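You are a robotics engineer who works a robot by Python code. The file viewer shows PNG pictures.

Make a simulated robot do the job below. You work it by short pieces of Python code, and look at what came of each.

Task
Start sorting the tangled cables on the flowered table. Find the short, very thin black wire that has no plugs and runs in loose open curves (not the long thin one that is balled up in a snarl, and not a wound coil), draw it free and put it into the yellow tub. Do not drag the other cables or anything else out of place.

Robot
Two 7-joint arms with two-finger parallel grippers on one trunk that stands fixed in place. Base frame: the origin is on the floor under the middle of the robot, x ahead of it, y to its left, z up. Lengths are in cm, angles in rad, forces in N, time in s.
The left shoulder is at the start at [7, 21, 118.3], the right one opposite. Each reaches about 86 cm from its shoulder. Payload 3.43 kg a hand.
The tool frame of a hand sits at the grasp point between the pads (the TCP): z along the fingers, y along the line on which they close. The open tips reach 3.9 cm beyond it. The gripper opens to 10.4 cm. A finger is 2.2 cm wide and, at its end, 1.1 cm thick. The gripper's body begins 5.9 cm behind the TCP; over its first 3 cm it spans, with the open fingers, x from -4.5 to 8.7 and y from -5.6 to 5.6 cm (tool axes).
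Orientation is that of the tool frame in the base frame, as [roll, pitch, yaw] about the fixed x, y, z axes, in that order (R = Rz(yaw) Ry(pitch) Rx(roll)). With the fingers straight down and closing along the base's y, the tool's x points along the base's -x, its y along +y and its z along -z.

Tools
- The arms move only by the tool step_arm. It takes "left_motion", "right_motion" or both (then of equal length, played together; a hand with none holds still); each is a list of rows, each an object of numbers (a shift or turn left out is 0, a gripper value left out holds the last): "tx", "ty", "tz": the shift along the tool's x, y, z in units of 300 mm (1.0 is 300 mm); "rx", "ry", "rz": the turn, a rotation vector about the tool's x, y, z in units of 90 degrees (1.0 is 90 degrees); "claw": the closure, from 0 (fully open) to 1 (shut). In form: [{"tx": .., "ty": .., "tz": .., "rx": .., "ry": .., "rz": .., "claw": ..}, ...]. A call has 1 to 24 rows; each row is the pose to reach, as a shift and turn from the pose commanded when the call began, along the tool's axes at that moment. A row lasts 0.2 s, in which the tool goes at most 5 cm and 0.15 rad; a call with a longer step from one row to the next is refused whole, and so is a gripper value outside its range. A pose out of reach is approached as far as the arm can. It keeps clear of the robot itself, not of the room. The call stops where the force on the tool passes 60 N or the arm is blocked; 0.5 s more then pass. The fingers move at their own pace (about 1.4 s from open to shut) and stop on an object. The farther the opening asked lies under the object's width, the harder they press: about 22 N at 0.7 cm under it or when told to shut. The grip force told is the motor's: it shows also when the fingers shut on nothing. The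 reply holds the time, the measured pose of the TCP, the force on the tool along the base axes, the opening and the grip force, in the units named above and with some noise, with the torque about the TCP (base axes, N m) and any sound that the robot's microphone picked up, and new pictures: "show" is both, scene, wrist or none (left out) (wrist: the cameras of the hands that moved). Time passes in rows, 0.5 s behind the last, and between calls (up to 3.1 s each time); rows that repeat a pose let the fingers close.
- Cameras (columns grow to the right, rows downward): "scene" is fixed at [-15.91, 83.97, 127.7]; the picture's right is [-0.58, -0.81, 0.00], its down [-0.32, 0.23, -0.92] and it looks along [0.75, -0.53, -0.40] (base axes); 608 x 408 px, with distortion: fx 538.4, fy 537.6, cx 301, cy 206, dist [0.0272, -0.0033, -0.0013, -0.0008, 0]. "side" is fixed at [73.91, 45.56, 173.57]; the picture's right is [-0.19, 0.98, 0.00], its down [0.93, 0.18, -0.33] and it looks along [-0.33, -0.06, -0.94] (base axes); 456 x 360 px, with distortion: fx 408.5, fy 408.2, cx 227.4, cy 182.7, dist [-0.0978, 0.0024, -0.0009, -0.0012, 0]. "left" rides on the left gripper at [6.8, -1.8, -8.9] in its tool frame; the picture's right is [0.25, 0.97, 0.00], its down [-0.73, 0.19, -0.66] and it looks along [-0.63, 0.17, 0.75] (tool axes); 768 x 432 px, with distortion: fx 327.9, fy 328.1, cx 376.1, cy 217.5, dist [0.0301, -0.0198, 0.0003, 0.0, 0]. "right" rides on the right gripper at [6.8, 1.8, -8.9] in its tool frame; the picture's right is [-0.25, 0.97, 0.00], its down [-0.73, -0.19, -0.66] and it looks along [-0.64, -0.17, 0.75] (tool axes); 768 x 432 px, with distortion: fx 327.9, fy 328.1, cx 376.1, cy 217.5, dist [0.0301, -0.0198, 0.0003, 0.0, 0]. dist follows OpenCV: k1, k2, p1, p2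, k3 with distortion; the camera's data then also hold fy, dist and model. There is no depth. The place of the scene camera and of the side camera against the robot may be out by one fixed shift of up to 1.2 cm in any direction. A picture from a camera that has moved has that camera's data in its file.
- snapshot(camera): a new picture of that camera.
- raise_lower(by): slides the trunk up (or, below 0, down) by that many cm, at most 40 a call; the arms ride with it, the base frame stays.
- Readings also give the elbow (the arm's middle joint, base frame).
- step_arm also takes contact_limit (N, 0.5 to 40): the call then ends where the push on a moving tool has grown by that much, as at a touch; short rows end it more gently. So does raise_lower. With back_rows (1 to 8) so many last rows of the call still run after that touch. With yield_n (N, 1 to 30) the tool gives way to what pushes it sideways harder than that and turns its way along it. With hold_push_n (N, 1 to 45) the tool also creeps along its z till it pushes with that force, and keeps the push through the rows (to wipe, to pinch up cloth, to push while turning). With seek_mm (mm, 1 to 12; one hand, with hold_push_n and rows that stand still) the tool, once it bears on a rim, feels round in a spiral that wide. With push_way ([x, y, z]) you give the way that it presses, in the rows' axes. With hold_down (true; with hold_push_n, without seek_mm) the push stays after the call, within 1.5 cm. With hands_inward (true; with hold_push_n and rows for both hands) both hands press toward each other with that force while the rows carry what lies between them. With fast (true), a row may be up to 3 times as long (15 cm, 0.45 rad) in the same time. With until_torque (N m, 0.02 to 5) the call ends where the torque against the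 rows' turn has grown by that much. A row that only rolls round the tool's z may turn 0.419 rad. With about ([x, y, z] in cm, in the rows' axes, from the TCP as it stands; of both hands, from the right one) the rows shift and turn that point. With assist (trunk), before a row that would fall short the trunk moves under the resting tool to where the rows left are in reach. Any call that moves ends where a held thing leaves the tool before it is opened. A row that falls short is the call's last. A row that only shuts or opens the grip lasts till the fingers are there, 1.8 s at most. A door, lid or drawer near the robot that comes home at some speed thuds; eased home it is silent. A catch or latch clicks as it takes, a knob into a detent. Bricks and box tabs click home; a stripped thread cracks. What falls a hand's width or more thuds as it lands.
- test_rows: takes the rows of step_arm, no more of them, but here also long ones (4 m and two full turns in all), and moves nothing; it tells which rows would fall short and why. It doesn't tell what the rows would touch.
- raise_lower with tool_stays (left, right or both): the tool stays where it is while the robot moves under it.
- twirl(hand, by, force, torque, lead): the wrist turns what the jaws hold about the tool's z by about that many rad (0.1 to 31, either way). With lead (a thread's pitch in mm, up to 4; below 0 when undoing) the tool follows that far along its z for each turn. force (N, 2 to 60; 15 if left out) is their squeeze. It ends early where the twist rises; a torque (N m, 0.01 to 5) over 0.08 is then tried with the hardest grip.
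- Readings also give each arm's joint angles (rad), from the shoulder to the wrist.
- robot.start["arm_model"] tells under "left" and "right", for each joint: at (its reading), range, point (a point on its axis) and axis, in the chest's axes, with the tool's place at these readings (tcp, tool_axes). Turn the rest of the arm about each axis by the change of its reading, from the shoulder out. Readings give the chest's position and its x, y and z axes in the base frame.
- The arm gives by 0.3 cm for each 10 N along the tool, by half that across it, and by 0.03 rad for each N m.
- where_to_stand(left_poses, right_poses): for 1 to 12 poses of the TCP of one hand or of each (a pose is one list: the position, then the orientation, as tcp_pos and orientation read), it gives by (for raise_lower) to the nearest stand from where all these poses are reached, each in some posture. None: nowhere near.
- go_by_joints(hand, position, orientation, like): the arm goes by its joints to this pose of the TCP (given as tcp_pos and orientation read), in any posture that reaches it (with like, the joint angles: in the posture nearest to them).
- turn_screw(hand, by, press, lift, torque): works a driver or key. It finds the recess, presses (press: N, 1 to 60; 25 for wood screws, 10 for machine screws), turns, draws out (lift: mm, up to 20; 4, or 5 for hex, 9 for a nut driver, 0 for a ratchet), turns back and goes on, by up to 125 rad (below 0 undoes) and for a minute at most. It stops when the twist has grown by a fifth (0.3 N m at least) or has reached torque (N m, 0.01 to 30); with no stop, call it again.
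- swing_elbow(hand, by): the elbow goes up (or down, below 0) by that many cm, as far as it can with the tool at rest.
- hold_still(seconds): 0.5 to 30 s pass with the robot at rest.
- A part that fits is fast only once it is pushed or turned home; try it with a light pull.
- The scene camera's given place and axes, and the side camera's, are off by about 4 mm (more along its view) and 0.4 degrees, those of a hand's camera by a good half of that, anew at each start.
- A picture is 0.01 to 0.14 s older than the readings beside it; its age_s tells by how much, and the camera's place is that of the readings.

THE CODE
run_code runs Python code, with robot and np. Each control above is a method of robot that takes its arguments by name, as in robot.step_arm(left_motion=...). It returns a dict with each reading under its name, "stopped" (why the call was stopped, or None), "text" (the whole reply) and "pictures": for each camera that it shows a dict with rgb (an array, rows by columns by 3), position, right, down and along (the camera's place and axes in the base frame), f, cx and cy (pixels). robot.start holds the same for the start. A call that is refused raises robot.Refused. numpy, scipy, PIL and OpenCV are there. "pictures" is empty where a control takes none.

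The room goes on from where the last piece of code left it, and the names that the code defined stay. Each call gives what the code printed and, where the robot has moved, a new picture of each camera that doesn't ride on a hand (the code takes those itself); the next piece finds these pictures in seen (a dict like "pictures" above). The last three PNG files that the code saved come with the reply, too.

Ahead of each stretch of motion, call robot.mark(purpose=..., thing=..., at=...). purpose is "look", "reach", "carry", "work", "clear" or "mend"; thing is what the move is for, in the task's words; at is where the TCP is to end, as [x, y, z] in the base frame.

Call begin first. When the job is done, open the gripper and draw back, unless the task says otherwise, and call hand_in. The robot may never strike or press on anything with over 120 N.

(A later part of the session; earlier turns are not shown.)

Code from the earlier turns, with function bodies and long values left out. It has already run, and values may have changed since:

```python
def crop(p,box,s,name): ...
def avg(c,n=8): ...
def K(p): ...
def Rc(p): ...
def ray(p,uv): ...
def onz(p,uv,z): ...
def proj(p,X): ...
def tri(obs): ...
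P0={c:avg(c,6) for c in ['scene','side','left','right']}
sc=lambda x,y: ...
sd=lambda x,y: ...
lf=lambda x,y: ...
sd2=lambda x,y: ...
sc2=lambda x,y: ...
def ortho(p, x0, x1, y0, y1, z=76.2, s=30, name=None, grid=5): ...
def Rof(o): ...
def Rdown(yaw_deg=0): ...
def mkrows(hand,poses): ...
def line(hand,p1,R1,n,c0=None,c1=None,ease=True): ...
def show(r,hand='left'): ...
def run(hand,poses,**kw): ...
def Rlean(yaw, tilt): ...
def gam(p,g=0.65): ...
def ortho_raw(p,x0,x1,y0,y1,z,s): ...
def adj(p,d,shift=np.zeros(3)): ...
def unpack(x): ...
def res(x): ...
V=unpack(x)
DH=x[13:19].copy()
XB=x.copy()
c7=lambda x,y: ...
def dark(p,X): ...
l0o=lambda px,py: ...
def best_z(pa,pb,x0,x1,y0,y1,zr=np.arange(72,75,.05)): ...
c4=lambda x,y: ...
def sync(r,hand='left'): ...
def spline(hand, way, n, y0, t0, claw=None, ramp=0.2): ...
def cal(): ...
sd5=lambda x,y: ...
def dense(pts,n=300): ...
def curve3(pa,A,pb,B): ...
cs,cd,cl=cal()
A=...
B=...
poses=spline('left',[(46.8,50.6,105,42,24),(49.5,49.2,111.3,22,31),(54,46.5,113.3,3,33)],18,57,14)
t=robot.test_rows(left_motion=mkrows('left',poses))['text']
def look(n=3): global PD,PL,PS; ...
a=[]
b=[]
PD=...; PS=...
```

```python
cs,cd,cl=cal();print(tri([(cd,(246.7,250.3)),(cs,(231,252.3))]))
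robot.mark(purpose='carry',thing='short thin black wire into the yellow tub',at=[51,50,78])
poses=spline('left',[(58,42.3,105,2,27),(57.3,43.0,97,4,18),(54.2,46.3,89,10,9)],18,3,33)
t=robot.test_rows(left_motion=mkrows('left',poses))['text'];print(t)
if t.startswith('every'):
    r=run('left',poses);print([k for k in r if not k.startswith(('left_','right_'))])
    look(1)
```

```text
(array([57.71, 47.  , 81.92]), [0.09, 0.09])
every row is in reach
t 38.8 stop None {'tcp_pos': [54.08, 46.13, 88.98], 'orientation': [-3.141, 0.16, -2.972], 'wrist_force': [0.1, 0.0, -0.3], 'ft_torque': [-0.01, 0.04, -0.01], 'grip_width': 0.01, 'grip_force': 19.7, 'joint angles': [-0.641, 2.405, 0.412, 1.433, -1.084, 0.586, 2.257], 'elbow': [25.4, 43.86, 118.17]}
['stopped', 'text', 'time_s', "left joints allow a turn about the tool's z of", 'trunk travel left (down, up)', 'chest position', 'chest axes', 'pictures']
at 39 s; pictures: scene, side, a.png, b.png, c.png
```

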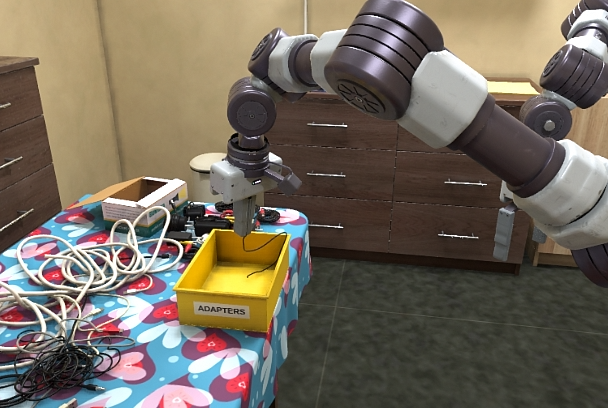

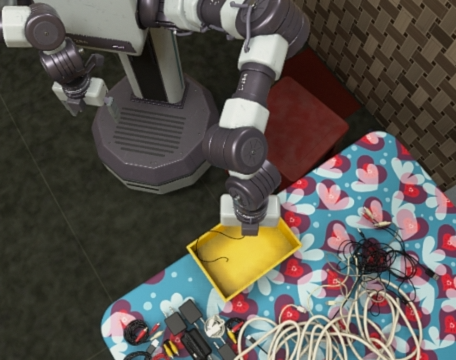

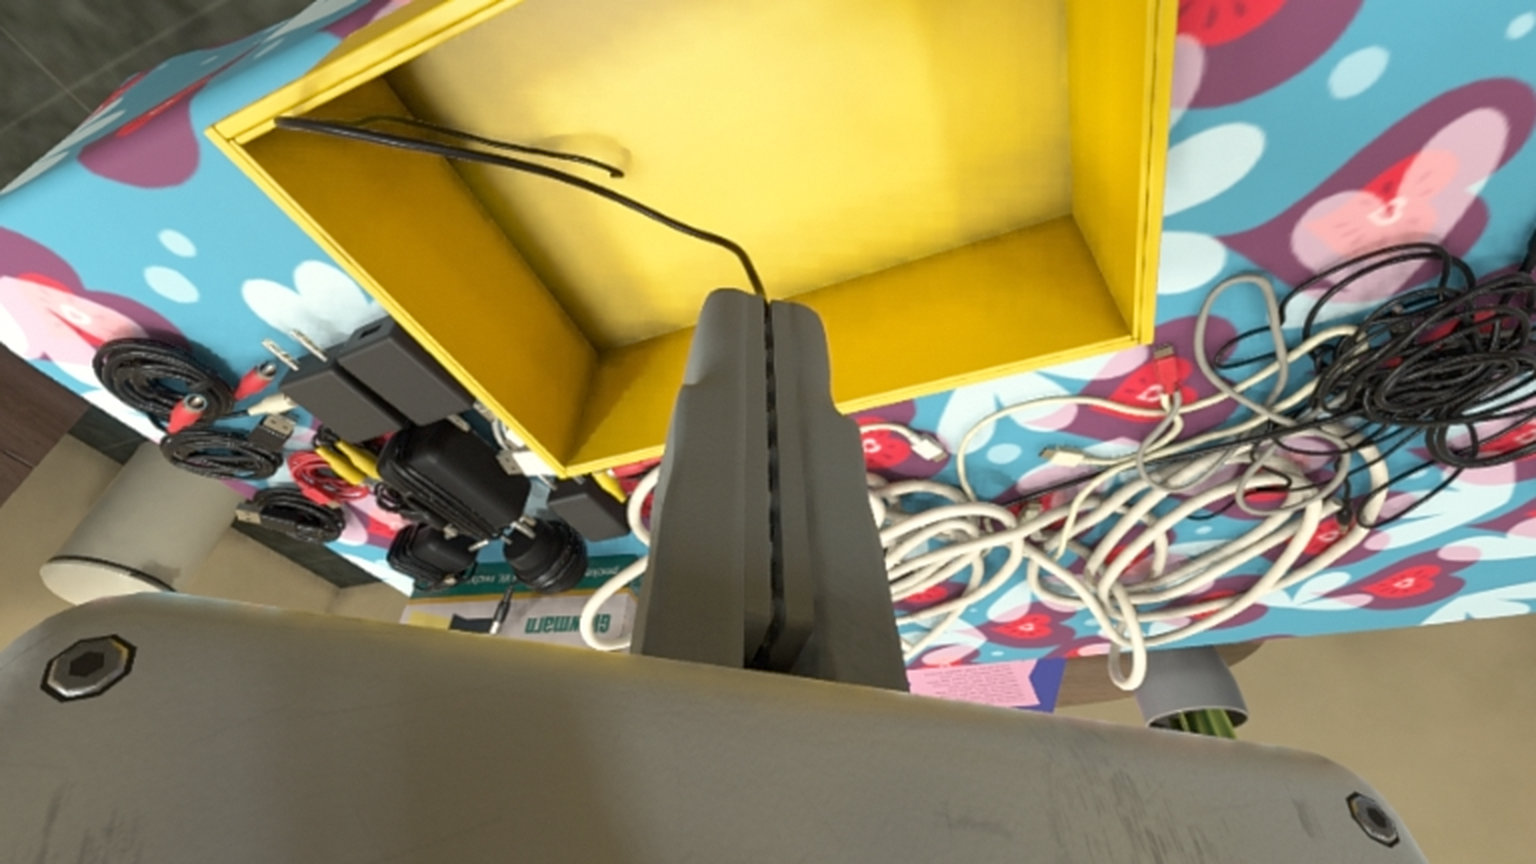

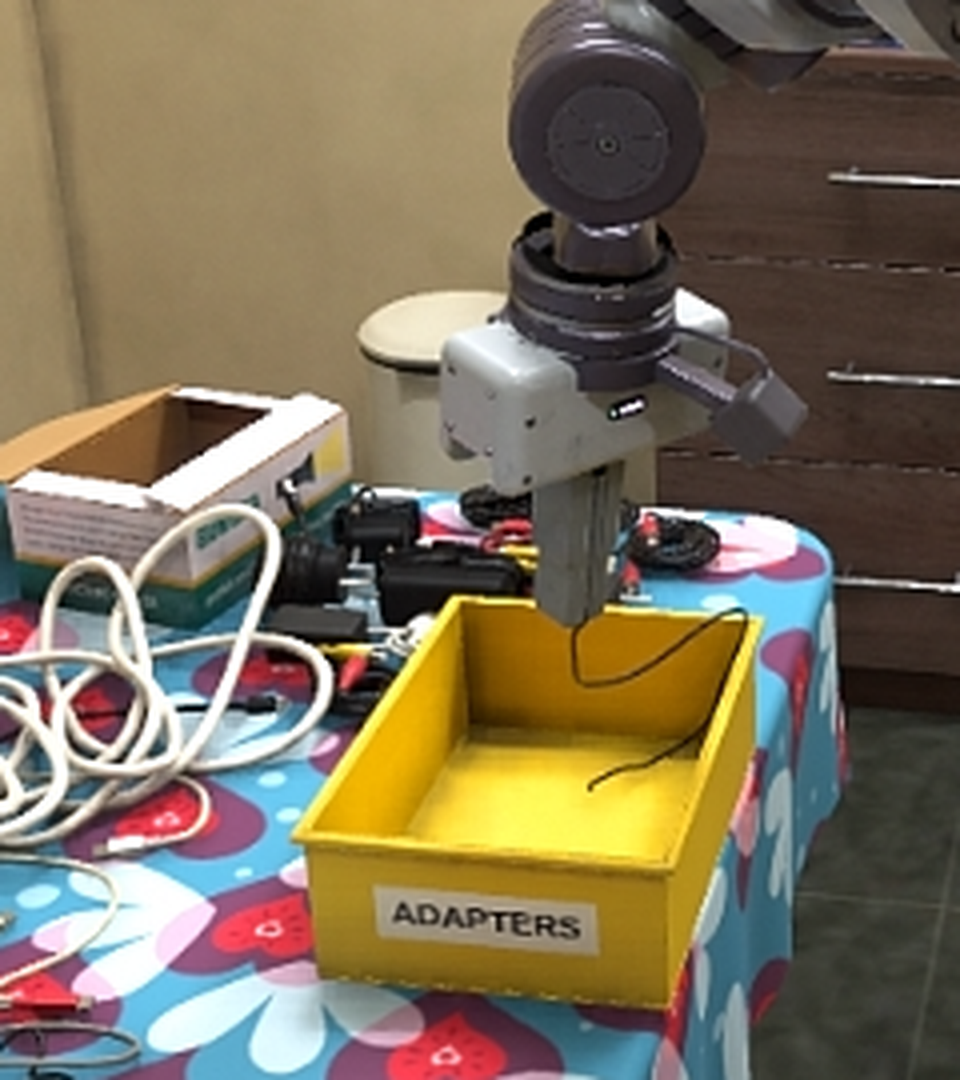

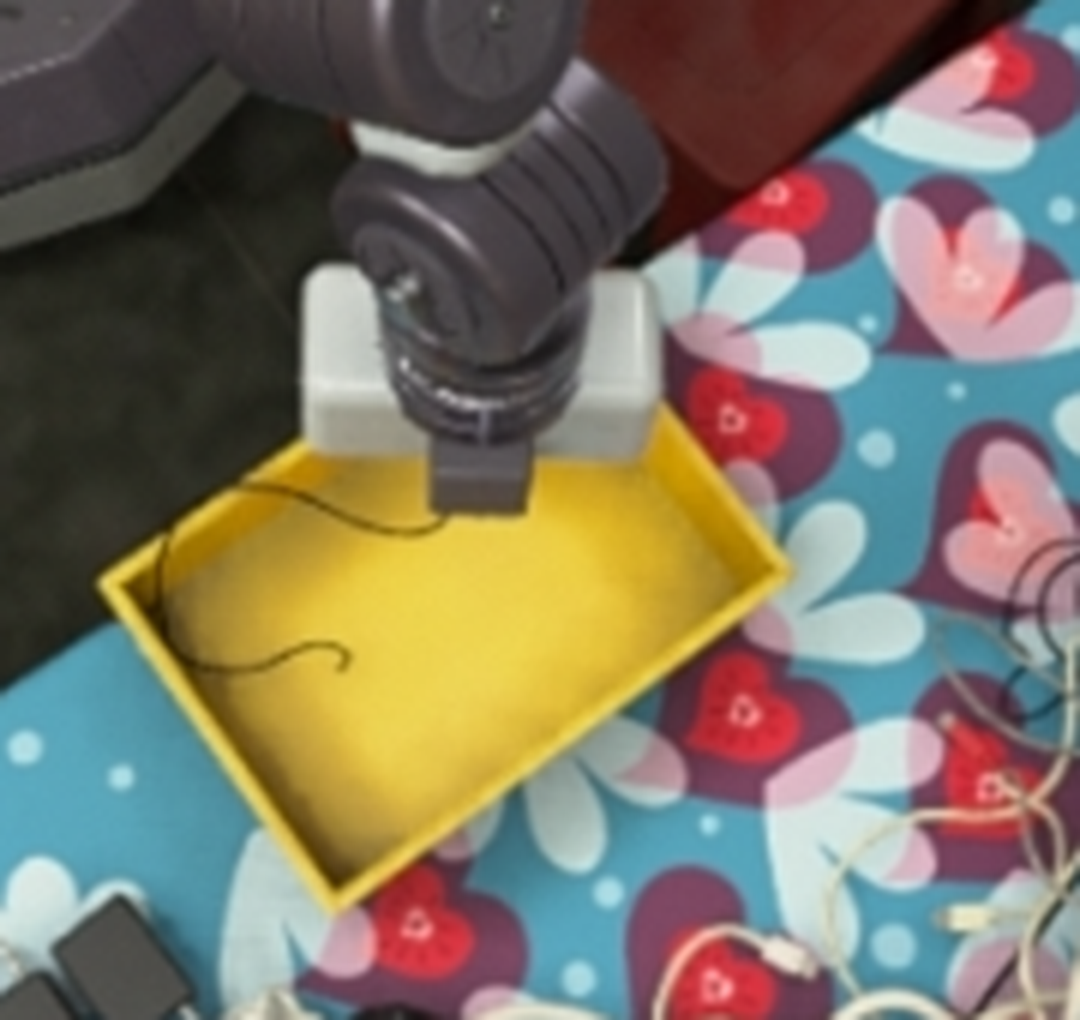

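```python
robot.mark(purpose='carry',thing='short thin black wire into the yellow tub',at=[54.4,52.5,78])
poses=spline('left',[(54.2,50.8,86.3,12,6),(54.3,52.7,82,14,3),(54.4,52.5,78,15,2)],11,10,9)
t=robot.test_rows(left_motion=mkrows('left',poses))['text'];print(t)
if t.startswith('every'):
    r=run('left',poses);print([k for k in r if not k.startswith(('left_','right_'))])
    look(1)
```

```text
every row is in reach
t 41.4 stop None {'tcp_pos': [54.36, 52.48, 77.99], 'orientation': [3.137, 0.041, -2.886], 'wrist_force': [0.4, -0.3, 0.5], 'ft_torque': [0.01, 0.01, 0.02], 'grip_width': 0.01, 'grip_force': 20.0, 'joint angles': [-0.951, 2.382, 0.361, 1.173, -0.974, 0.649, 2.19], 'elbow': [30.24, 44.72, 111.24]}
['stopped', 'text', 'time_s', "left joints allow a turn about the tool's z of", 'trunk travel left (down, up)', 'chest position', 'chest axes', 'pictures']
at 41 s; pictures: scene, side, a.png, b.png, c.png
```

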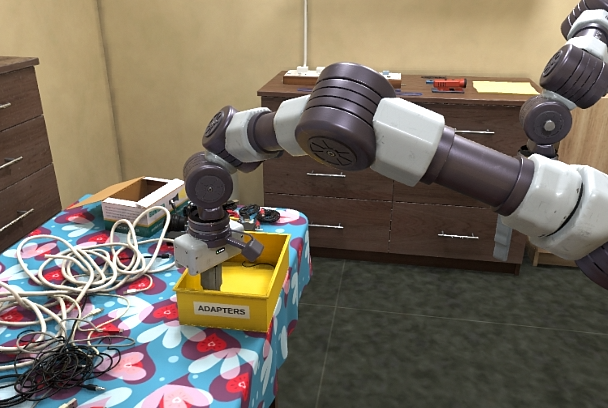

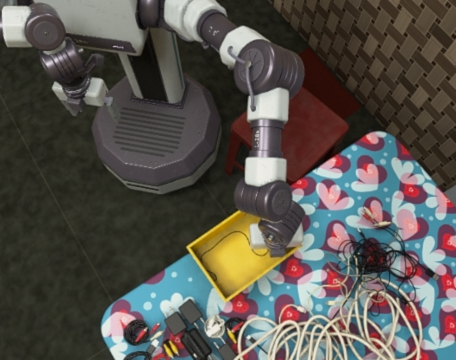

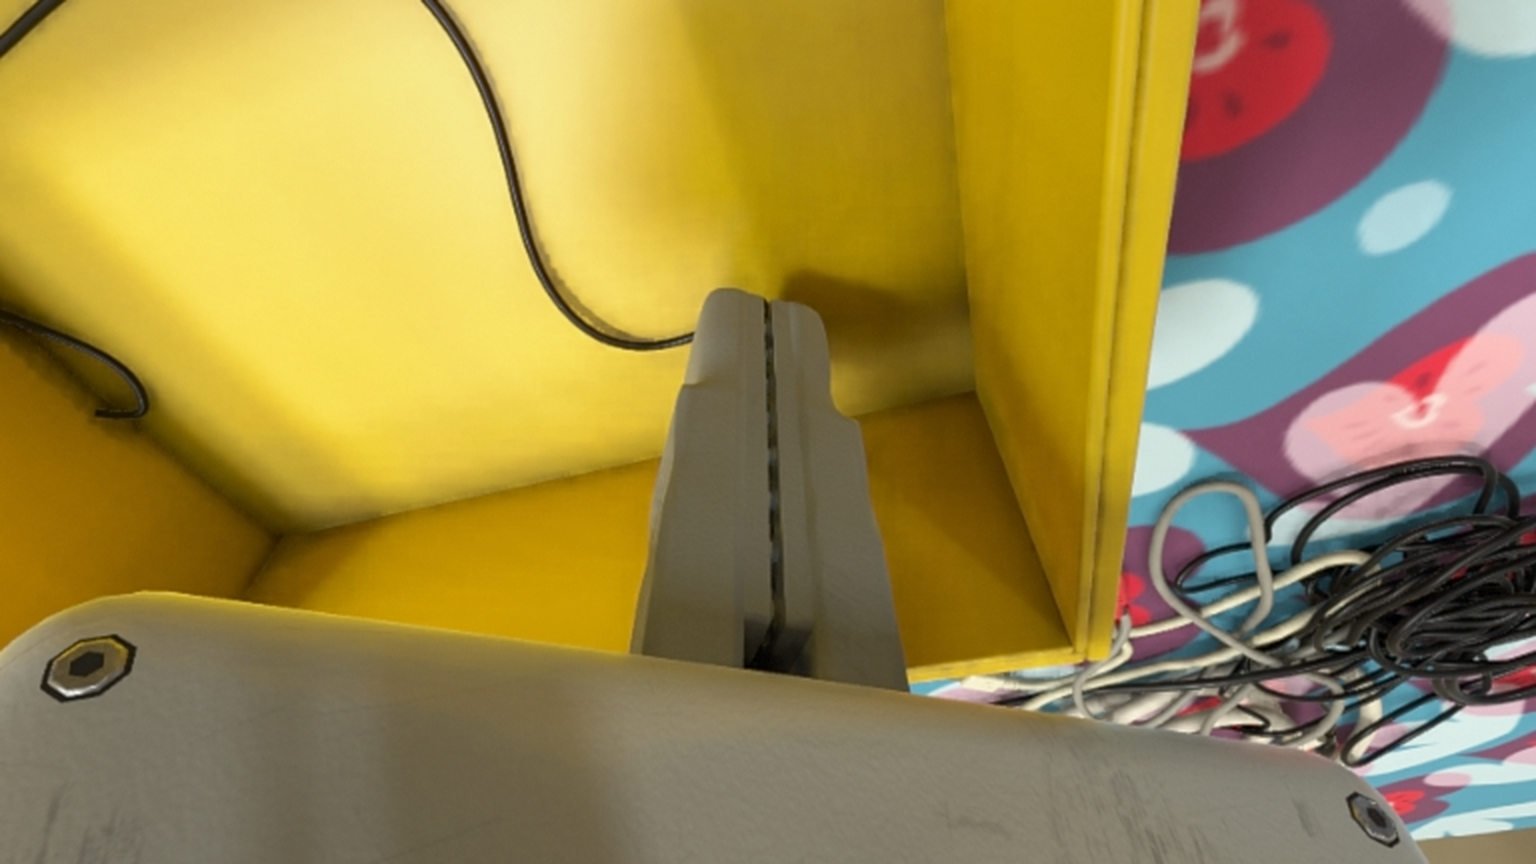

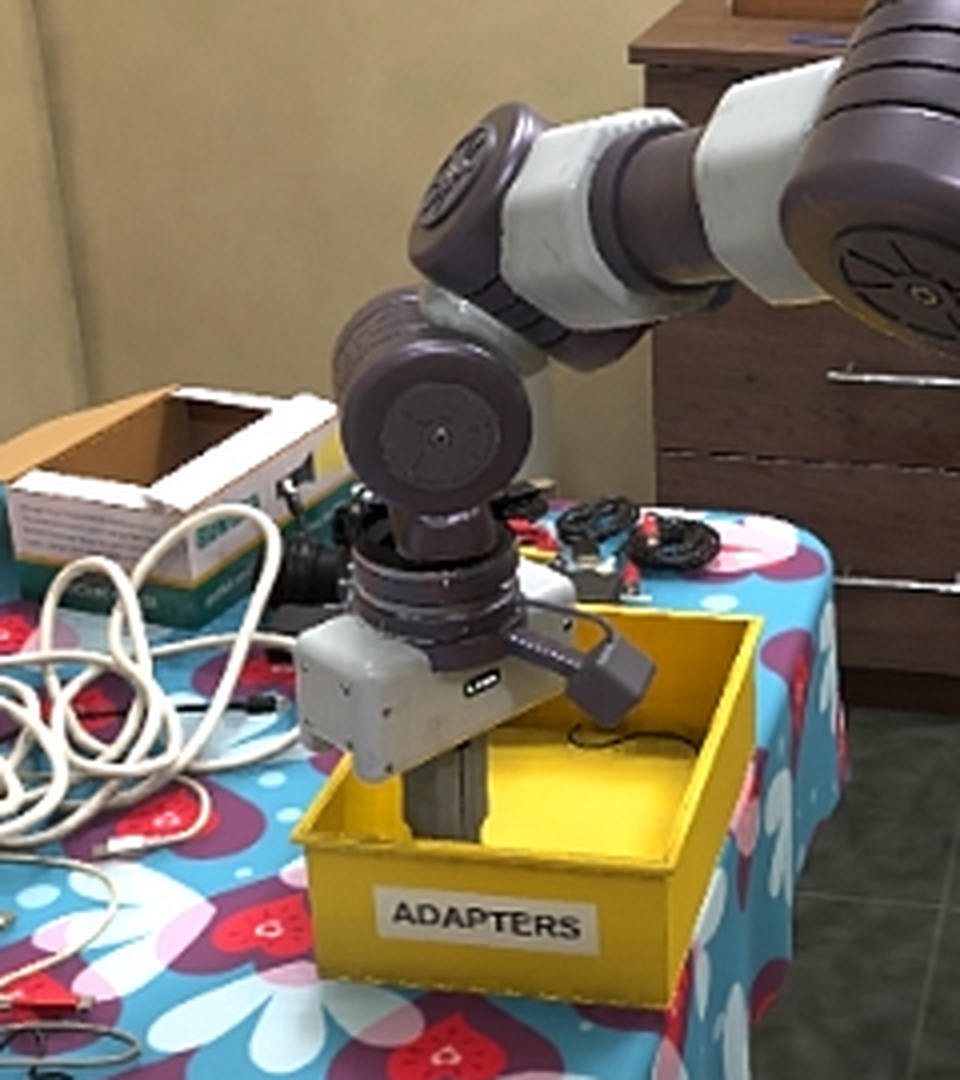

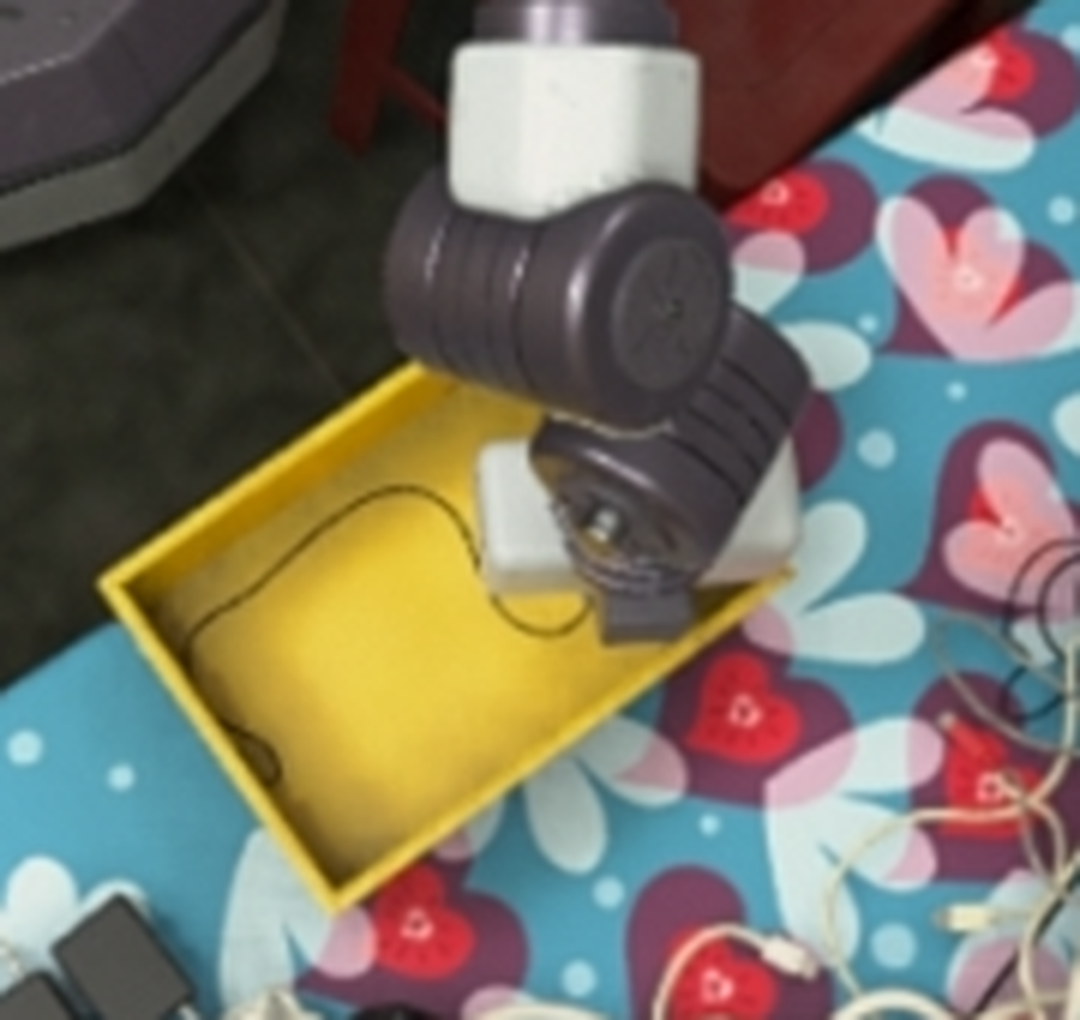

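```python
robot.mark(purpose='clear',thing='short thin black wire in the yellow tub',at=[43,46,97])
r=robot.step_arm(left_motion=[{'claw':1-2.2/10.4}]);show(r)
PL=avg('left',1);crop(gam(PL,.8),(0,0,768,432),2,'a.png')
```

```text
t 42.1 stop None {'tcp_pos': [54.49, 52.39, 77.99], 'orientation': [3.137, 0.041, -2.886], 'wrist_force': [-0.1, -0.5, -0.7], 'mean force': [-0.06, 0.12, 0.05], 'ft_torque': [0.0, 0.03, -0.03], 'grip_width': 2.2, 'grip_force': 0.1, 'joint angles': [-0.953, 2.384, 0.361, 1.169, -0.974, 0.653, 2.19], 'elbow': [30.17, 44.89, 111.12]}
at 42 s; pictures: scene, side, a.png
```

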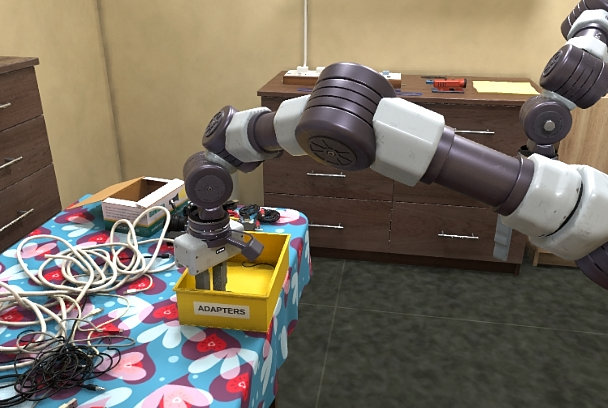

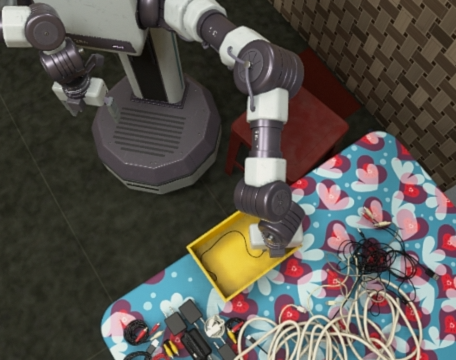

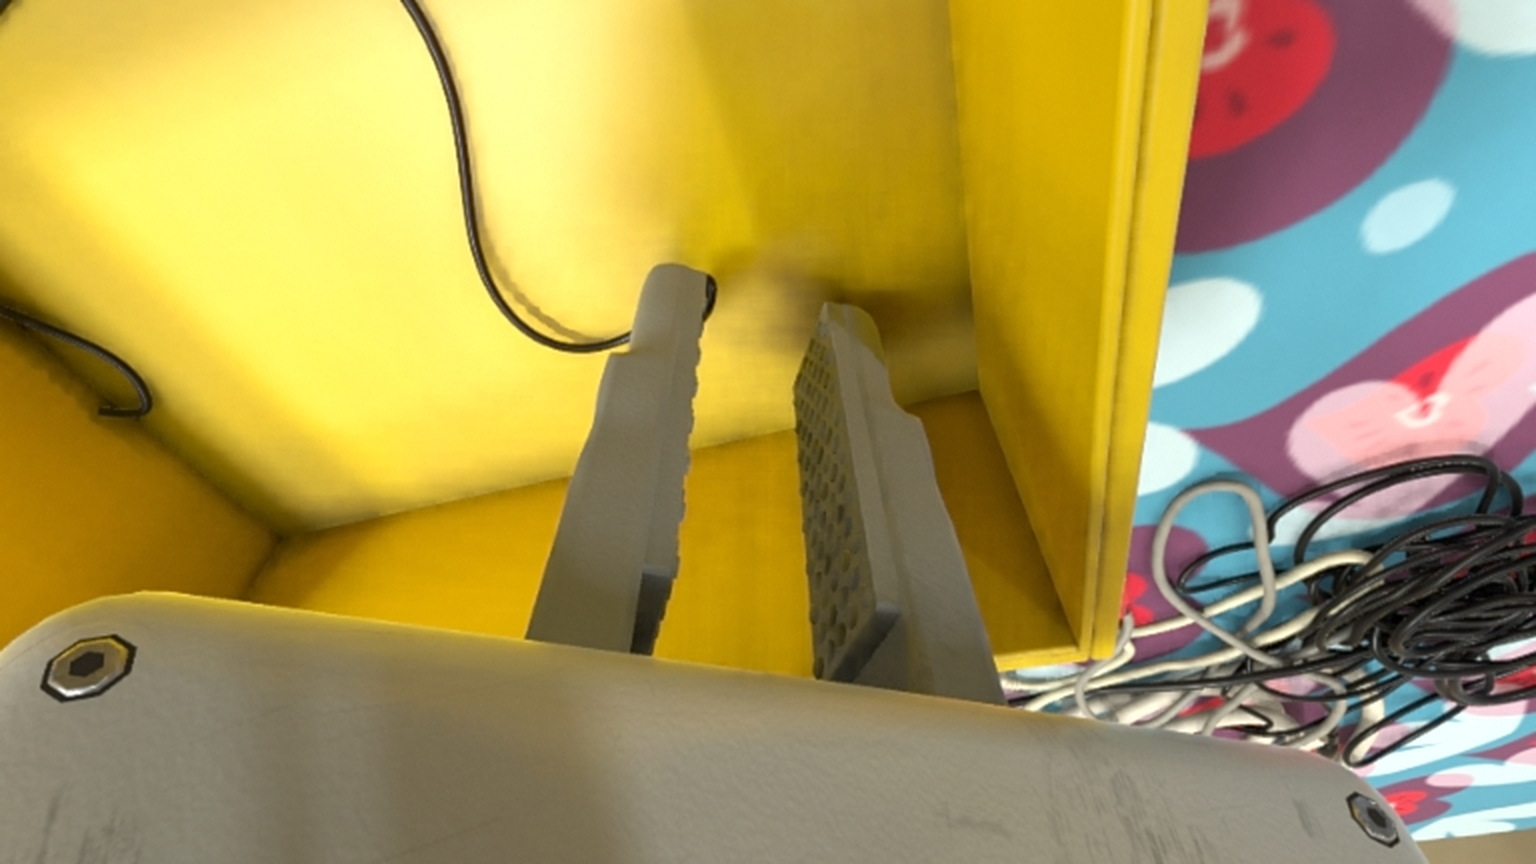

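```python
robot.mark(purpose='clear',thing='short thin black wire in the yellow tub',at=[45,48,98])
poses=spline('left',[(54.3,52.4,82,15,2),(53.3,51.8,87.5,13,4),(45,48,98,5,8)],12,15,2)
poses=[(p,R,(1-2.2/10.4) if p[2]<87 else 0.0) for p,R,c in poses]
t=robot.test_rows(left_motion=mkrows('left',poses))['text'];print(t)
if t.startswith('every'):
    r=run('left',poses);print([k for k in r if not k.startswith(('left_','right_'))])
    look(3)
    a=P0['side']['rgb'][130:360,90:456];b=PD['rgb'][130:360,90:456]
    a2=P0['scene']['rgb'][178:408,0:366];b2=PS['rgb'][178:408,0:366]
    df=lambda a,b:np.clip(np.abs(a.astype(int)-b)*3,0,255).astype(np.uint8)
    crop(np.vstack([np.hstack([b,df(a,b)]),np.hstack([b2,df(a2,b2)])]),(0,0,732,460),2,'b.png')
```

```text
every row is in reach
t 44.9 stop None {'tcp_pos': [44.83, 47.83, 97.87], 'orientation': [-3.139, 0.141, -3.056], 'wrist_force': [-0.5, -0.5, 1.2], 'ft_torque': [0.03, -0.02, 0.03], 'grip_width': 10.41, 'grip_force': 0.1, 'joint angles': [-0.265, 2.377, 0.271, 1.569, -1.29, 0.712, 2.042], 'elbow': [16.65, 45.05, 122.91]}
['stopped', 'text', 'time_s', "left joints allow a turn about the tool's z of", 'trunk travel left (down, up)', 'chest position', 'chest axes', 'pictures']
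at 45 s; pictures: scene, side, a.png, c.png, b.png
```

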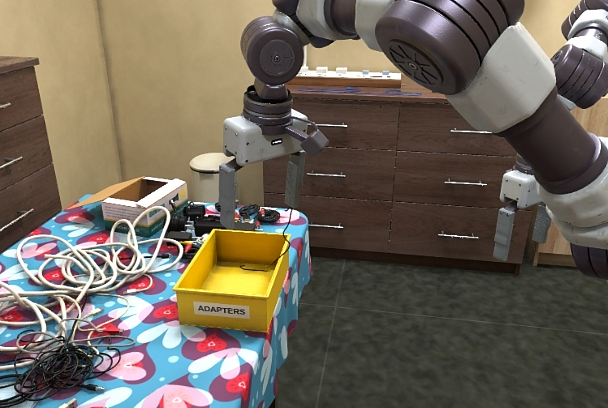

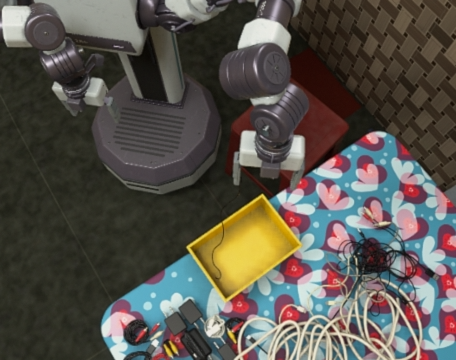

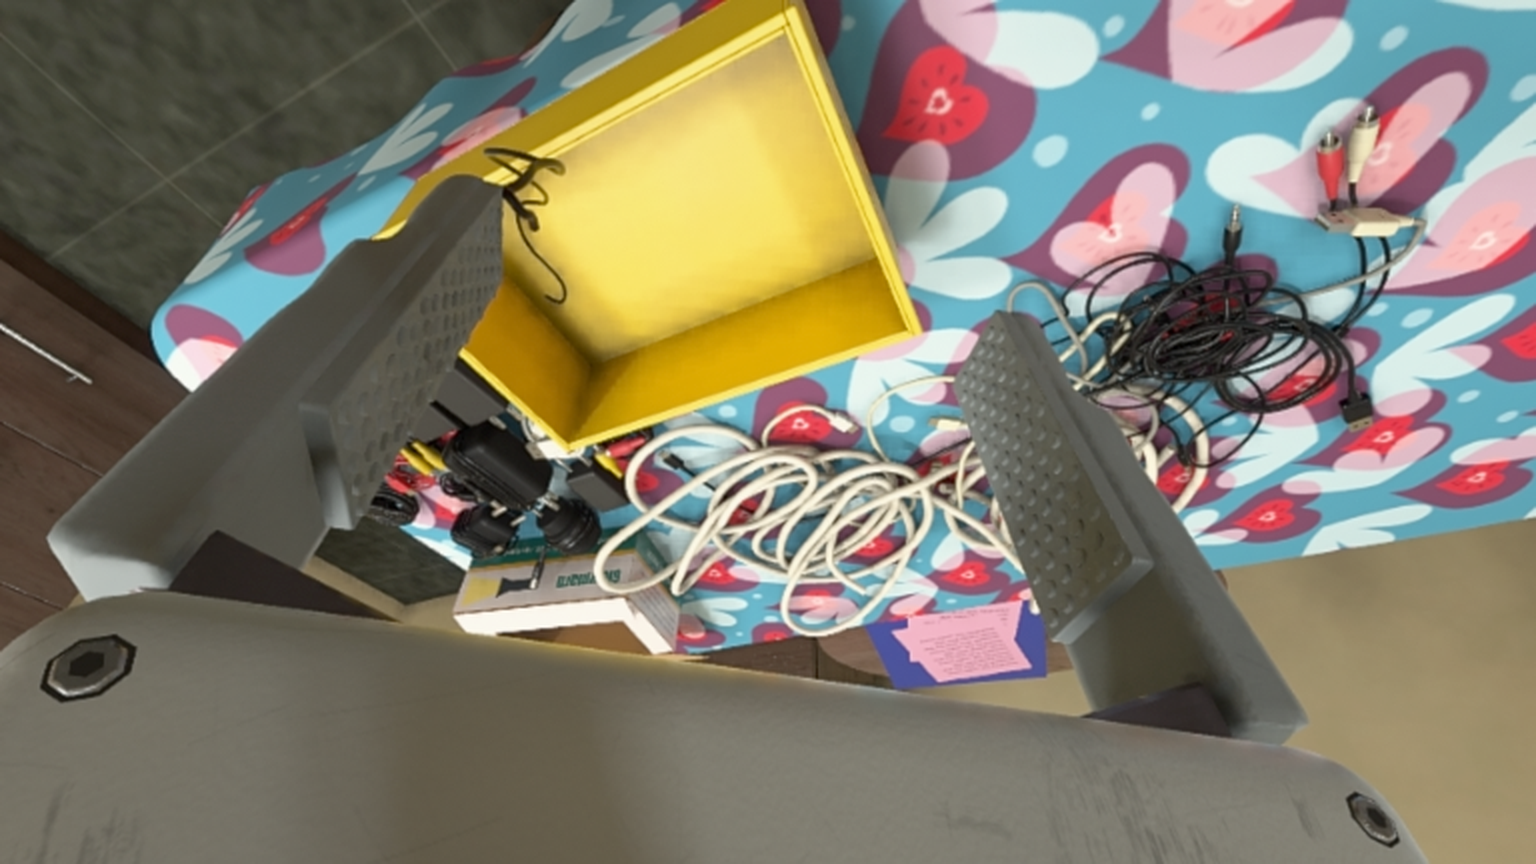

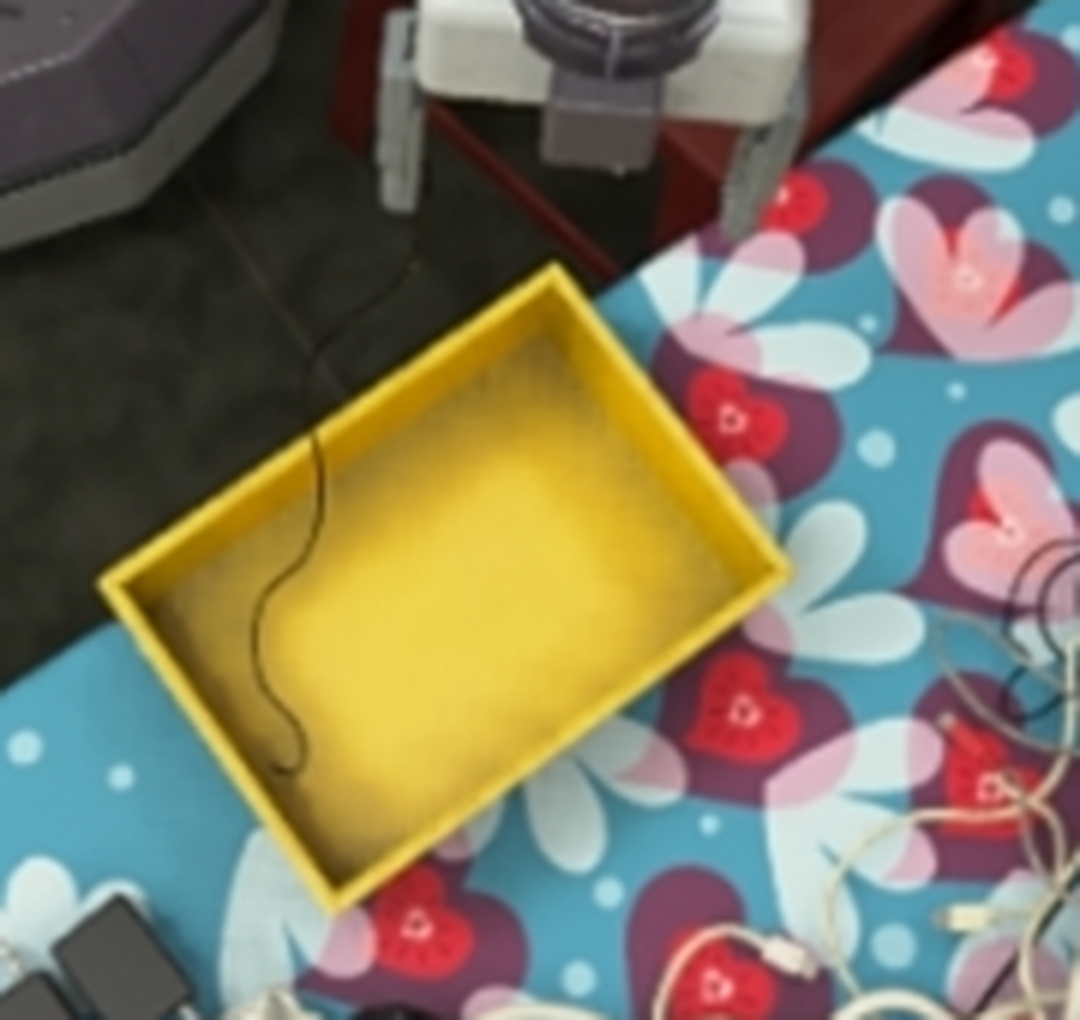

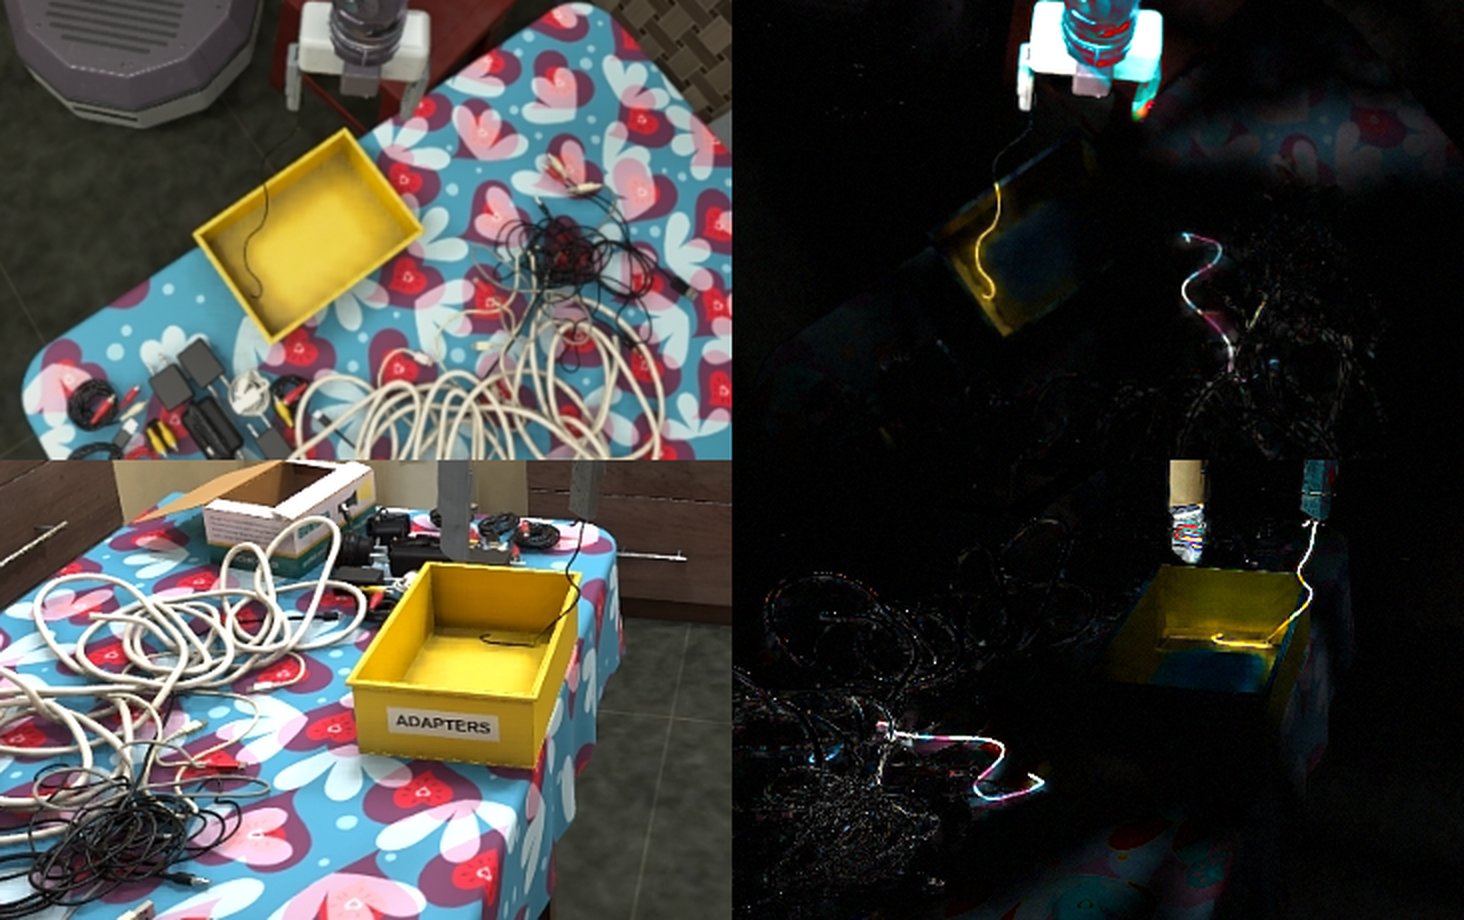

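```python
PLo=PL
PL=avg('left',2);PS=avg('scene',2);PR=avg('right',1)
crop(np.hstack([gam(PLo,.6)['rgb'][60:140,220:300],gam(PL,.6)['rgb'][60:140,220:300]]),(0,0,160,80),9,'a.png')
crop(gam(PS,.7),(265,185,320,245),16,'b.png')
crop(PR,(0,0,768,432),2,'c.png')
```

```text
at 45 s; pictures: a.png, b.png, c.png
```

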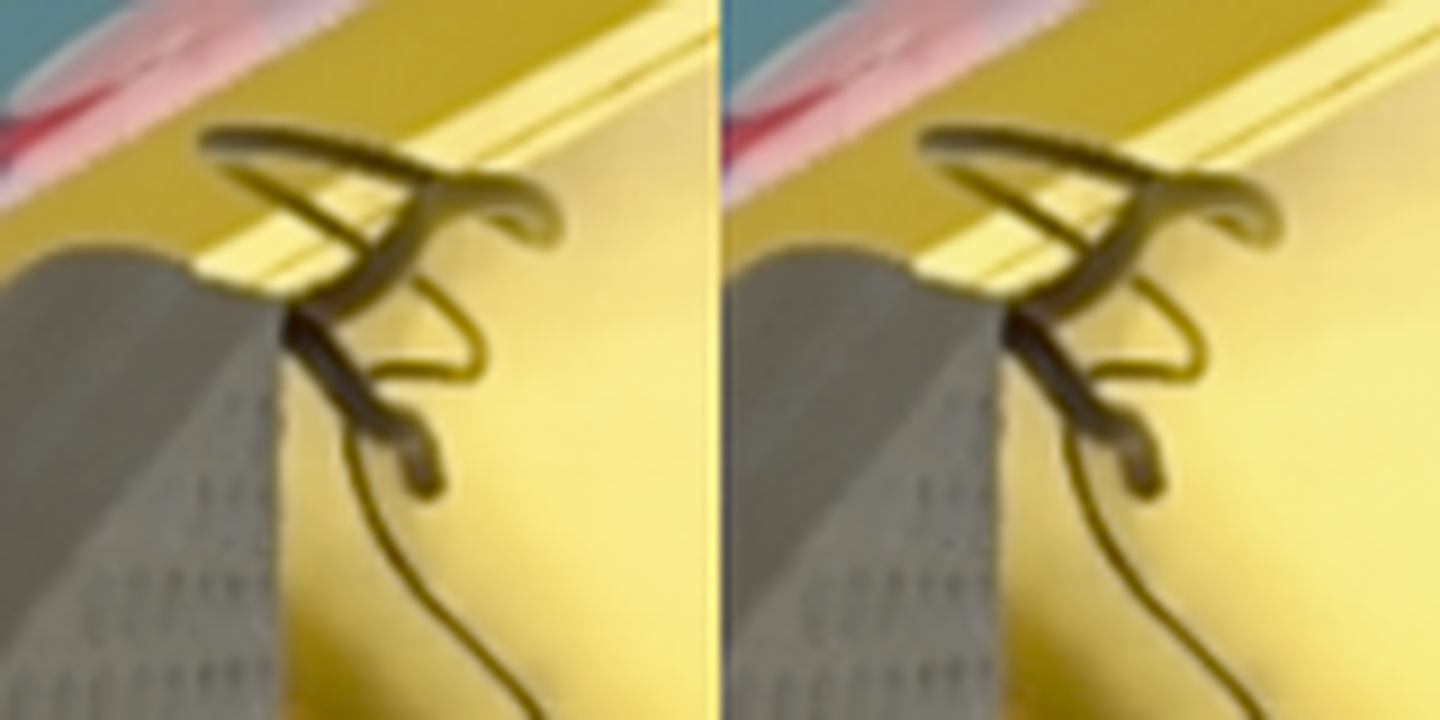

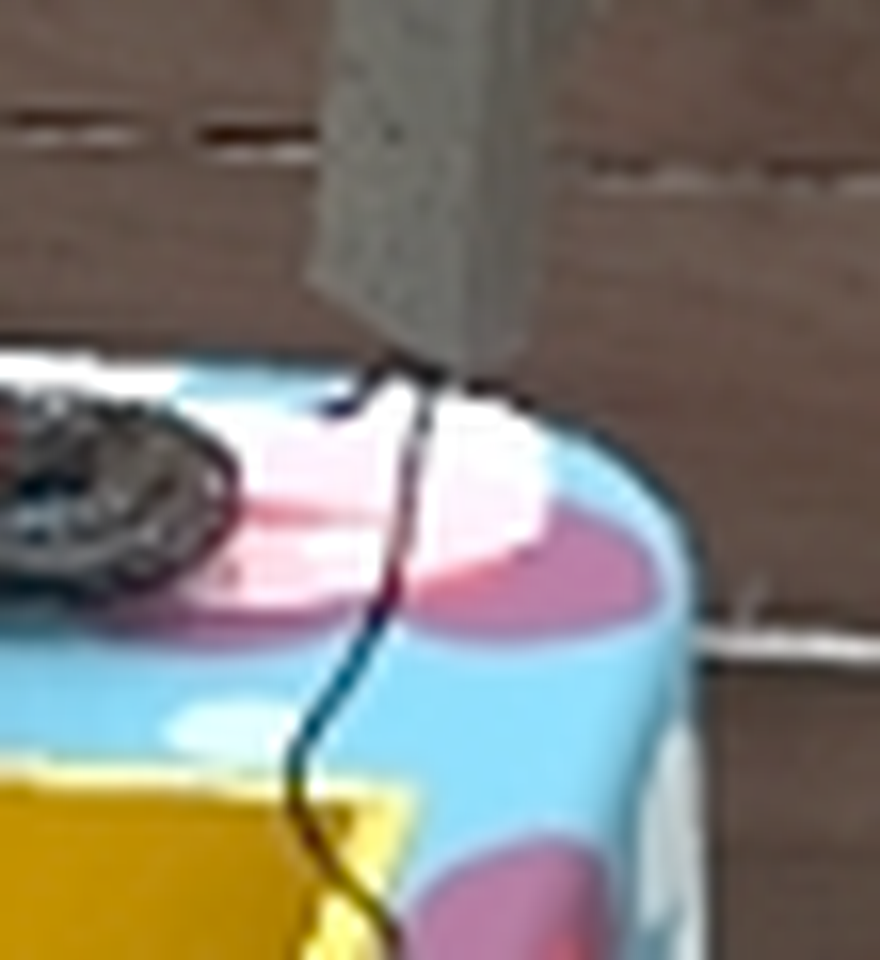

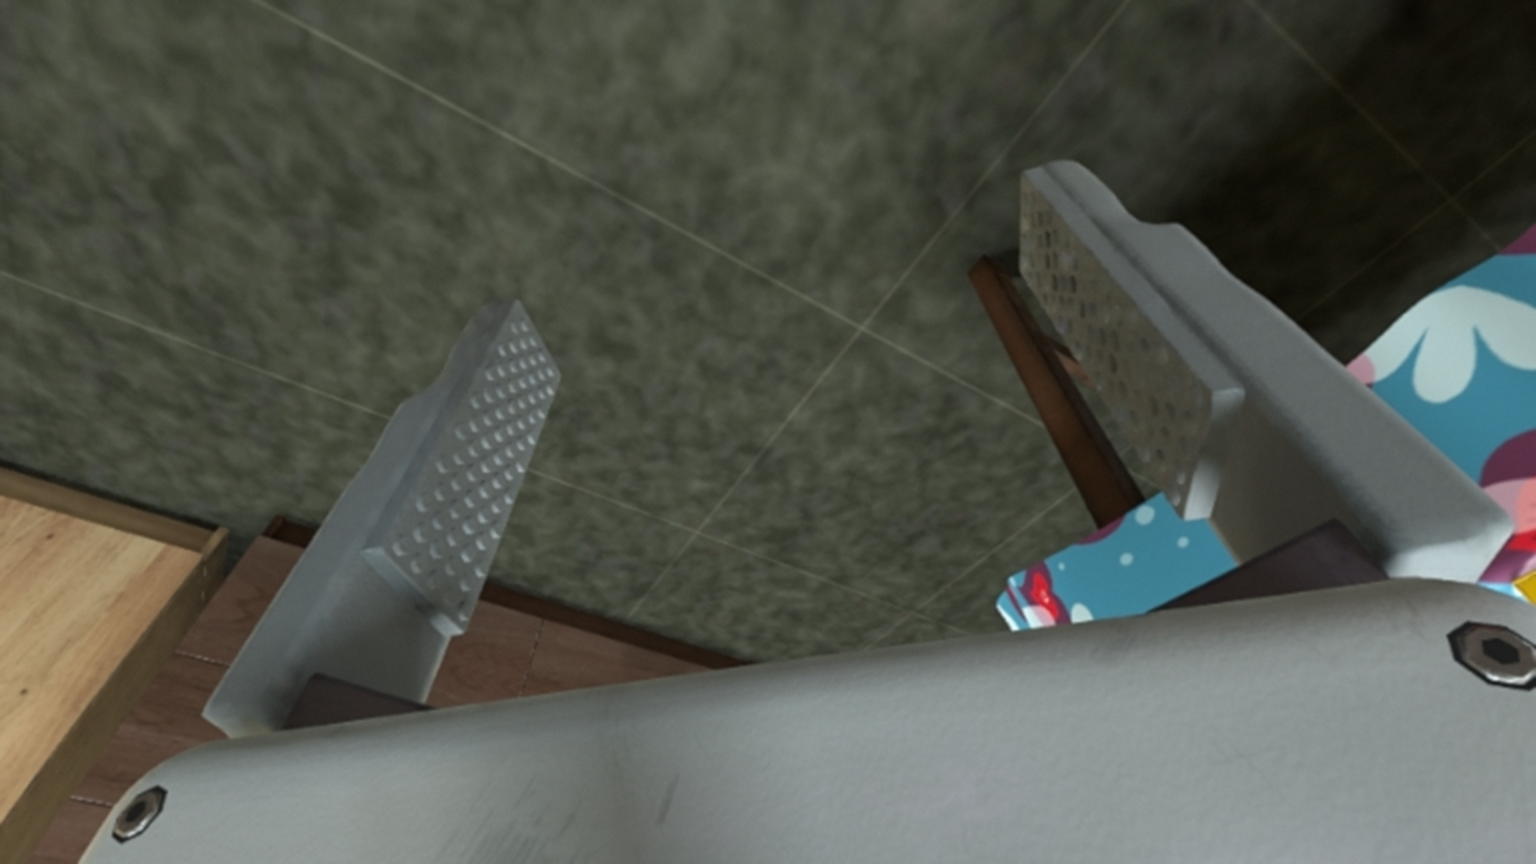

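```python
robot.mark(purpose='mend',thing='wire end caught on a fingertip, back into the yellow tub',at=[54.4,51.8,77.8])
poses=spline('left',[(51.5,51,93,9,6),(54.2,52,86,13,4),(54.4,51.8,77.8,15,2)],14,5,8,claw=1-3.0/10.4)
t=robot.test_rows(left_motion=mkrows('left',poses))['text'];print(t,[round(p[0][2],1) for p in poses])
if t.startswith('every'):
    r=run('left',poses);print([k for k in r if not k.startswith(('left_','right_'))])
    look(2);crop(gam(PL,.7),(260,80,460,220),7,'b.png')
```

```text
every row is in reach [np.float64(97.8), np.float64(97.2), np.float64(96.3), np.float64(95.0), np.float64(93.6), np.float64(91.9), np.float64(90.0), np.float64(87.9), np.float64(85.7), np.float64(83.5), np.float64(81.3), np.float64(79.4), np.float64(78.2), np.float64(77.8)]
t 47.9 stop None {'tcp_pos': [54.35, 51.62, 77.79], 'orientation': [-3.139, 0.038, -2.881], 'wrist_force': [-1.0, -0.1, 0.2], 'ft_torque': [0.03, -0.01, -0.01], 'grip_width': 2.98, 'grip_force': 0.0, 'joint angles': [-0.953, 2.375, 0.387, 1.194, -0.99, 0.632, 2.206], 'elbow': [30.25, 44.62, 110.96]}
['stopped', 'text', 'time_s', "left joints allow a turn about the tool's z of", 'trunk travel left (down, up)', 'chest position', 'chest axes', 'pictures']
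at 48 s; pictures: scene, side, a.png, c.png, b.png
```

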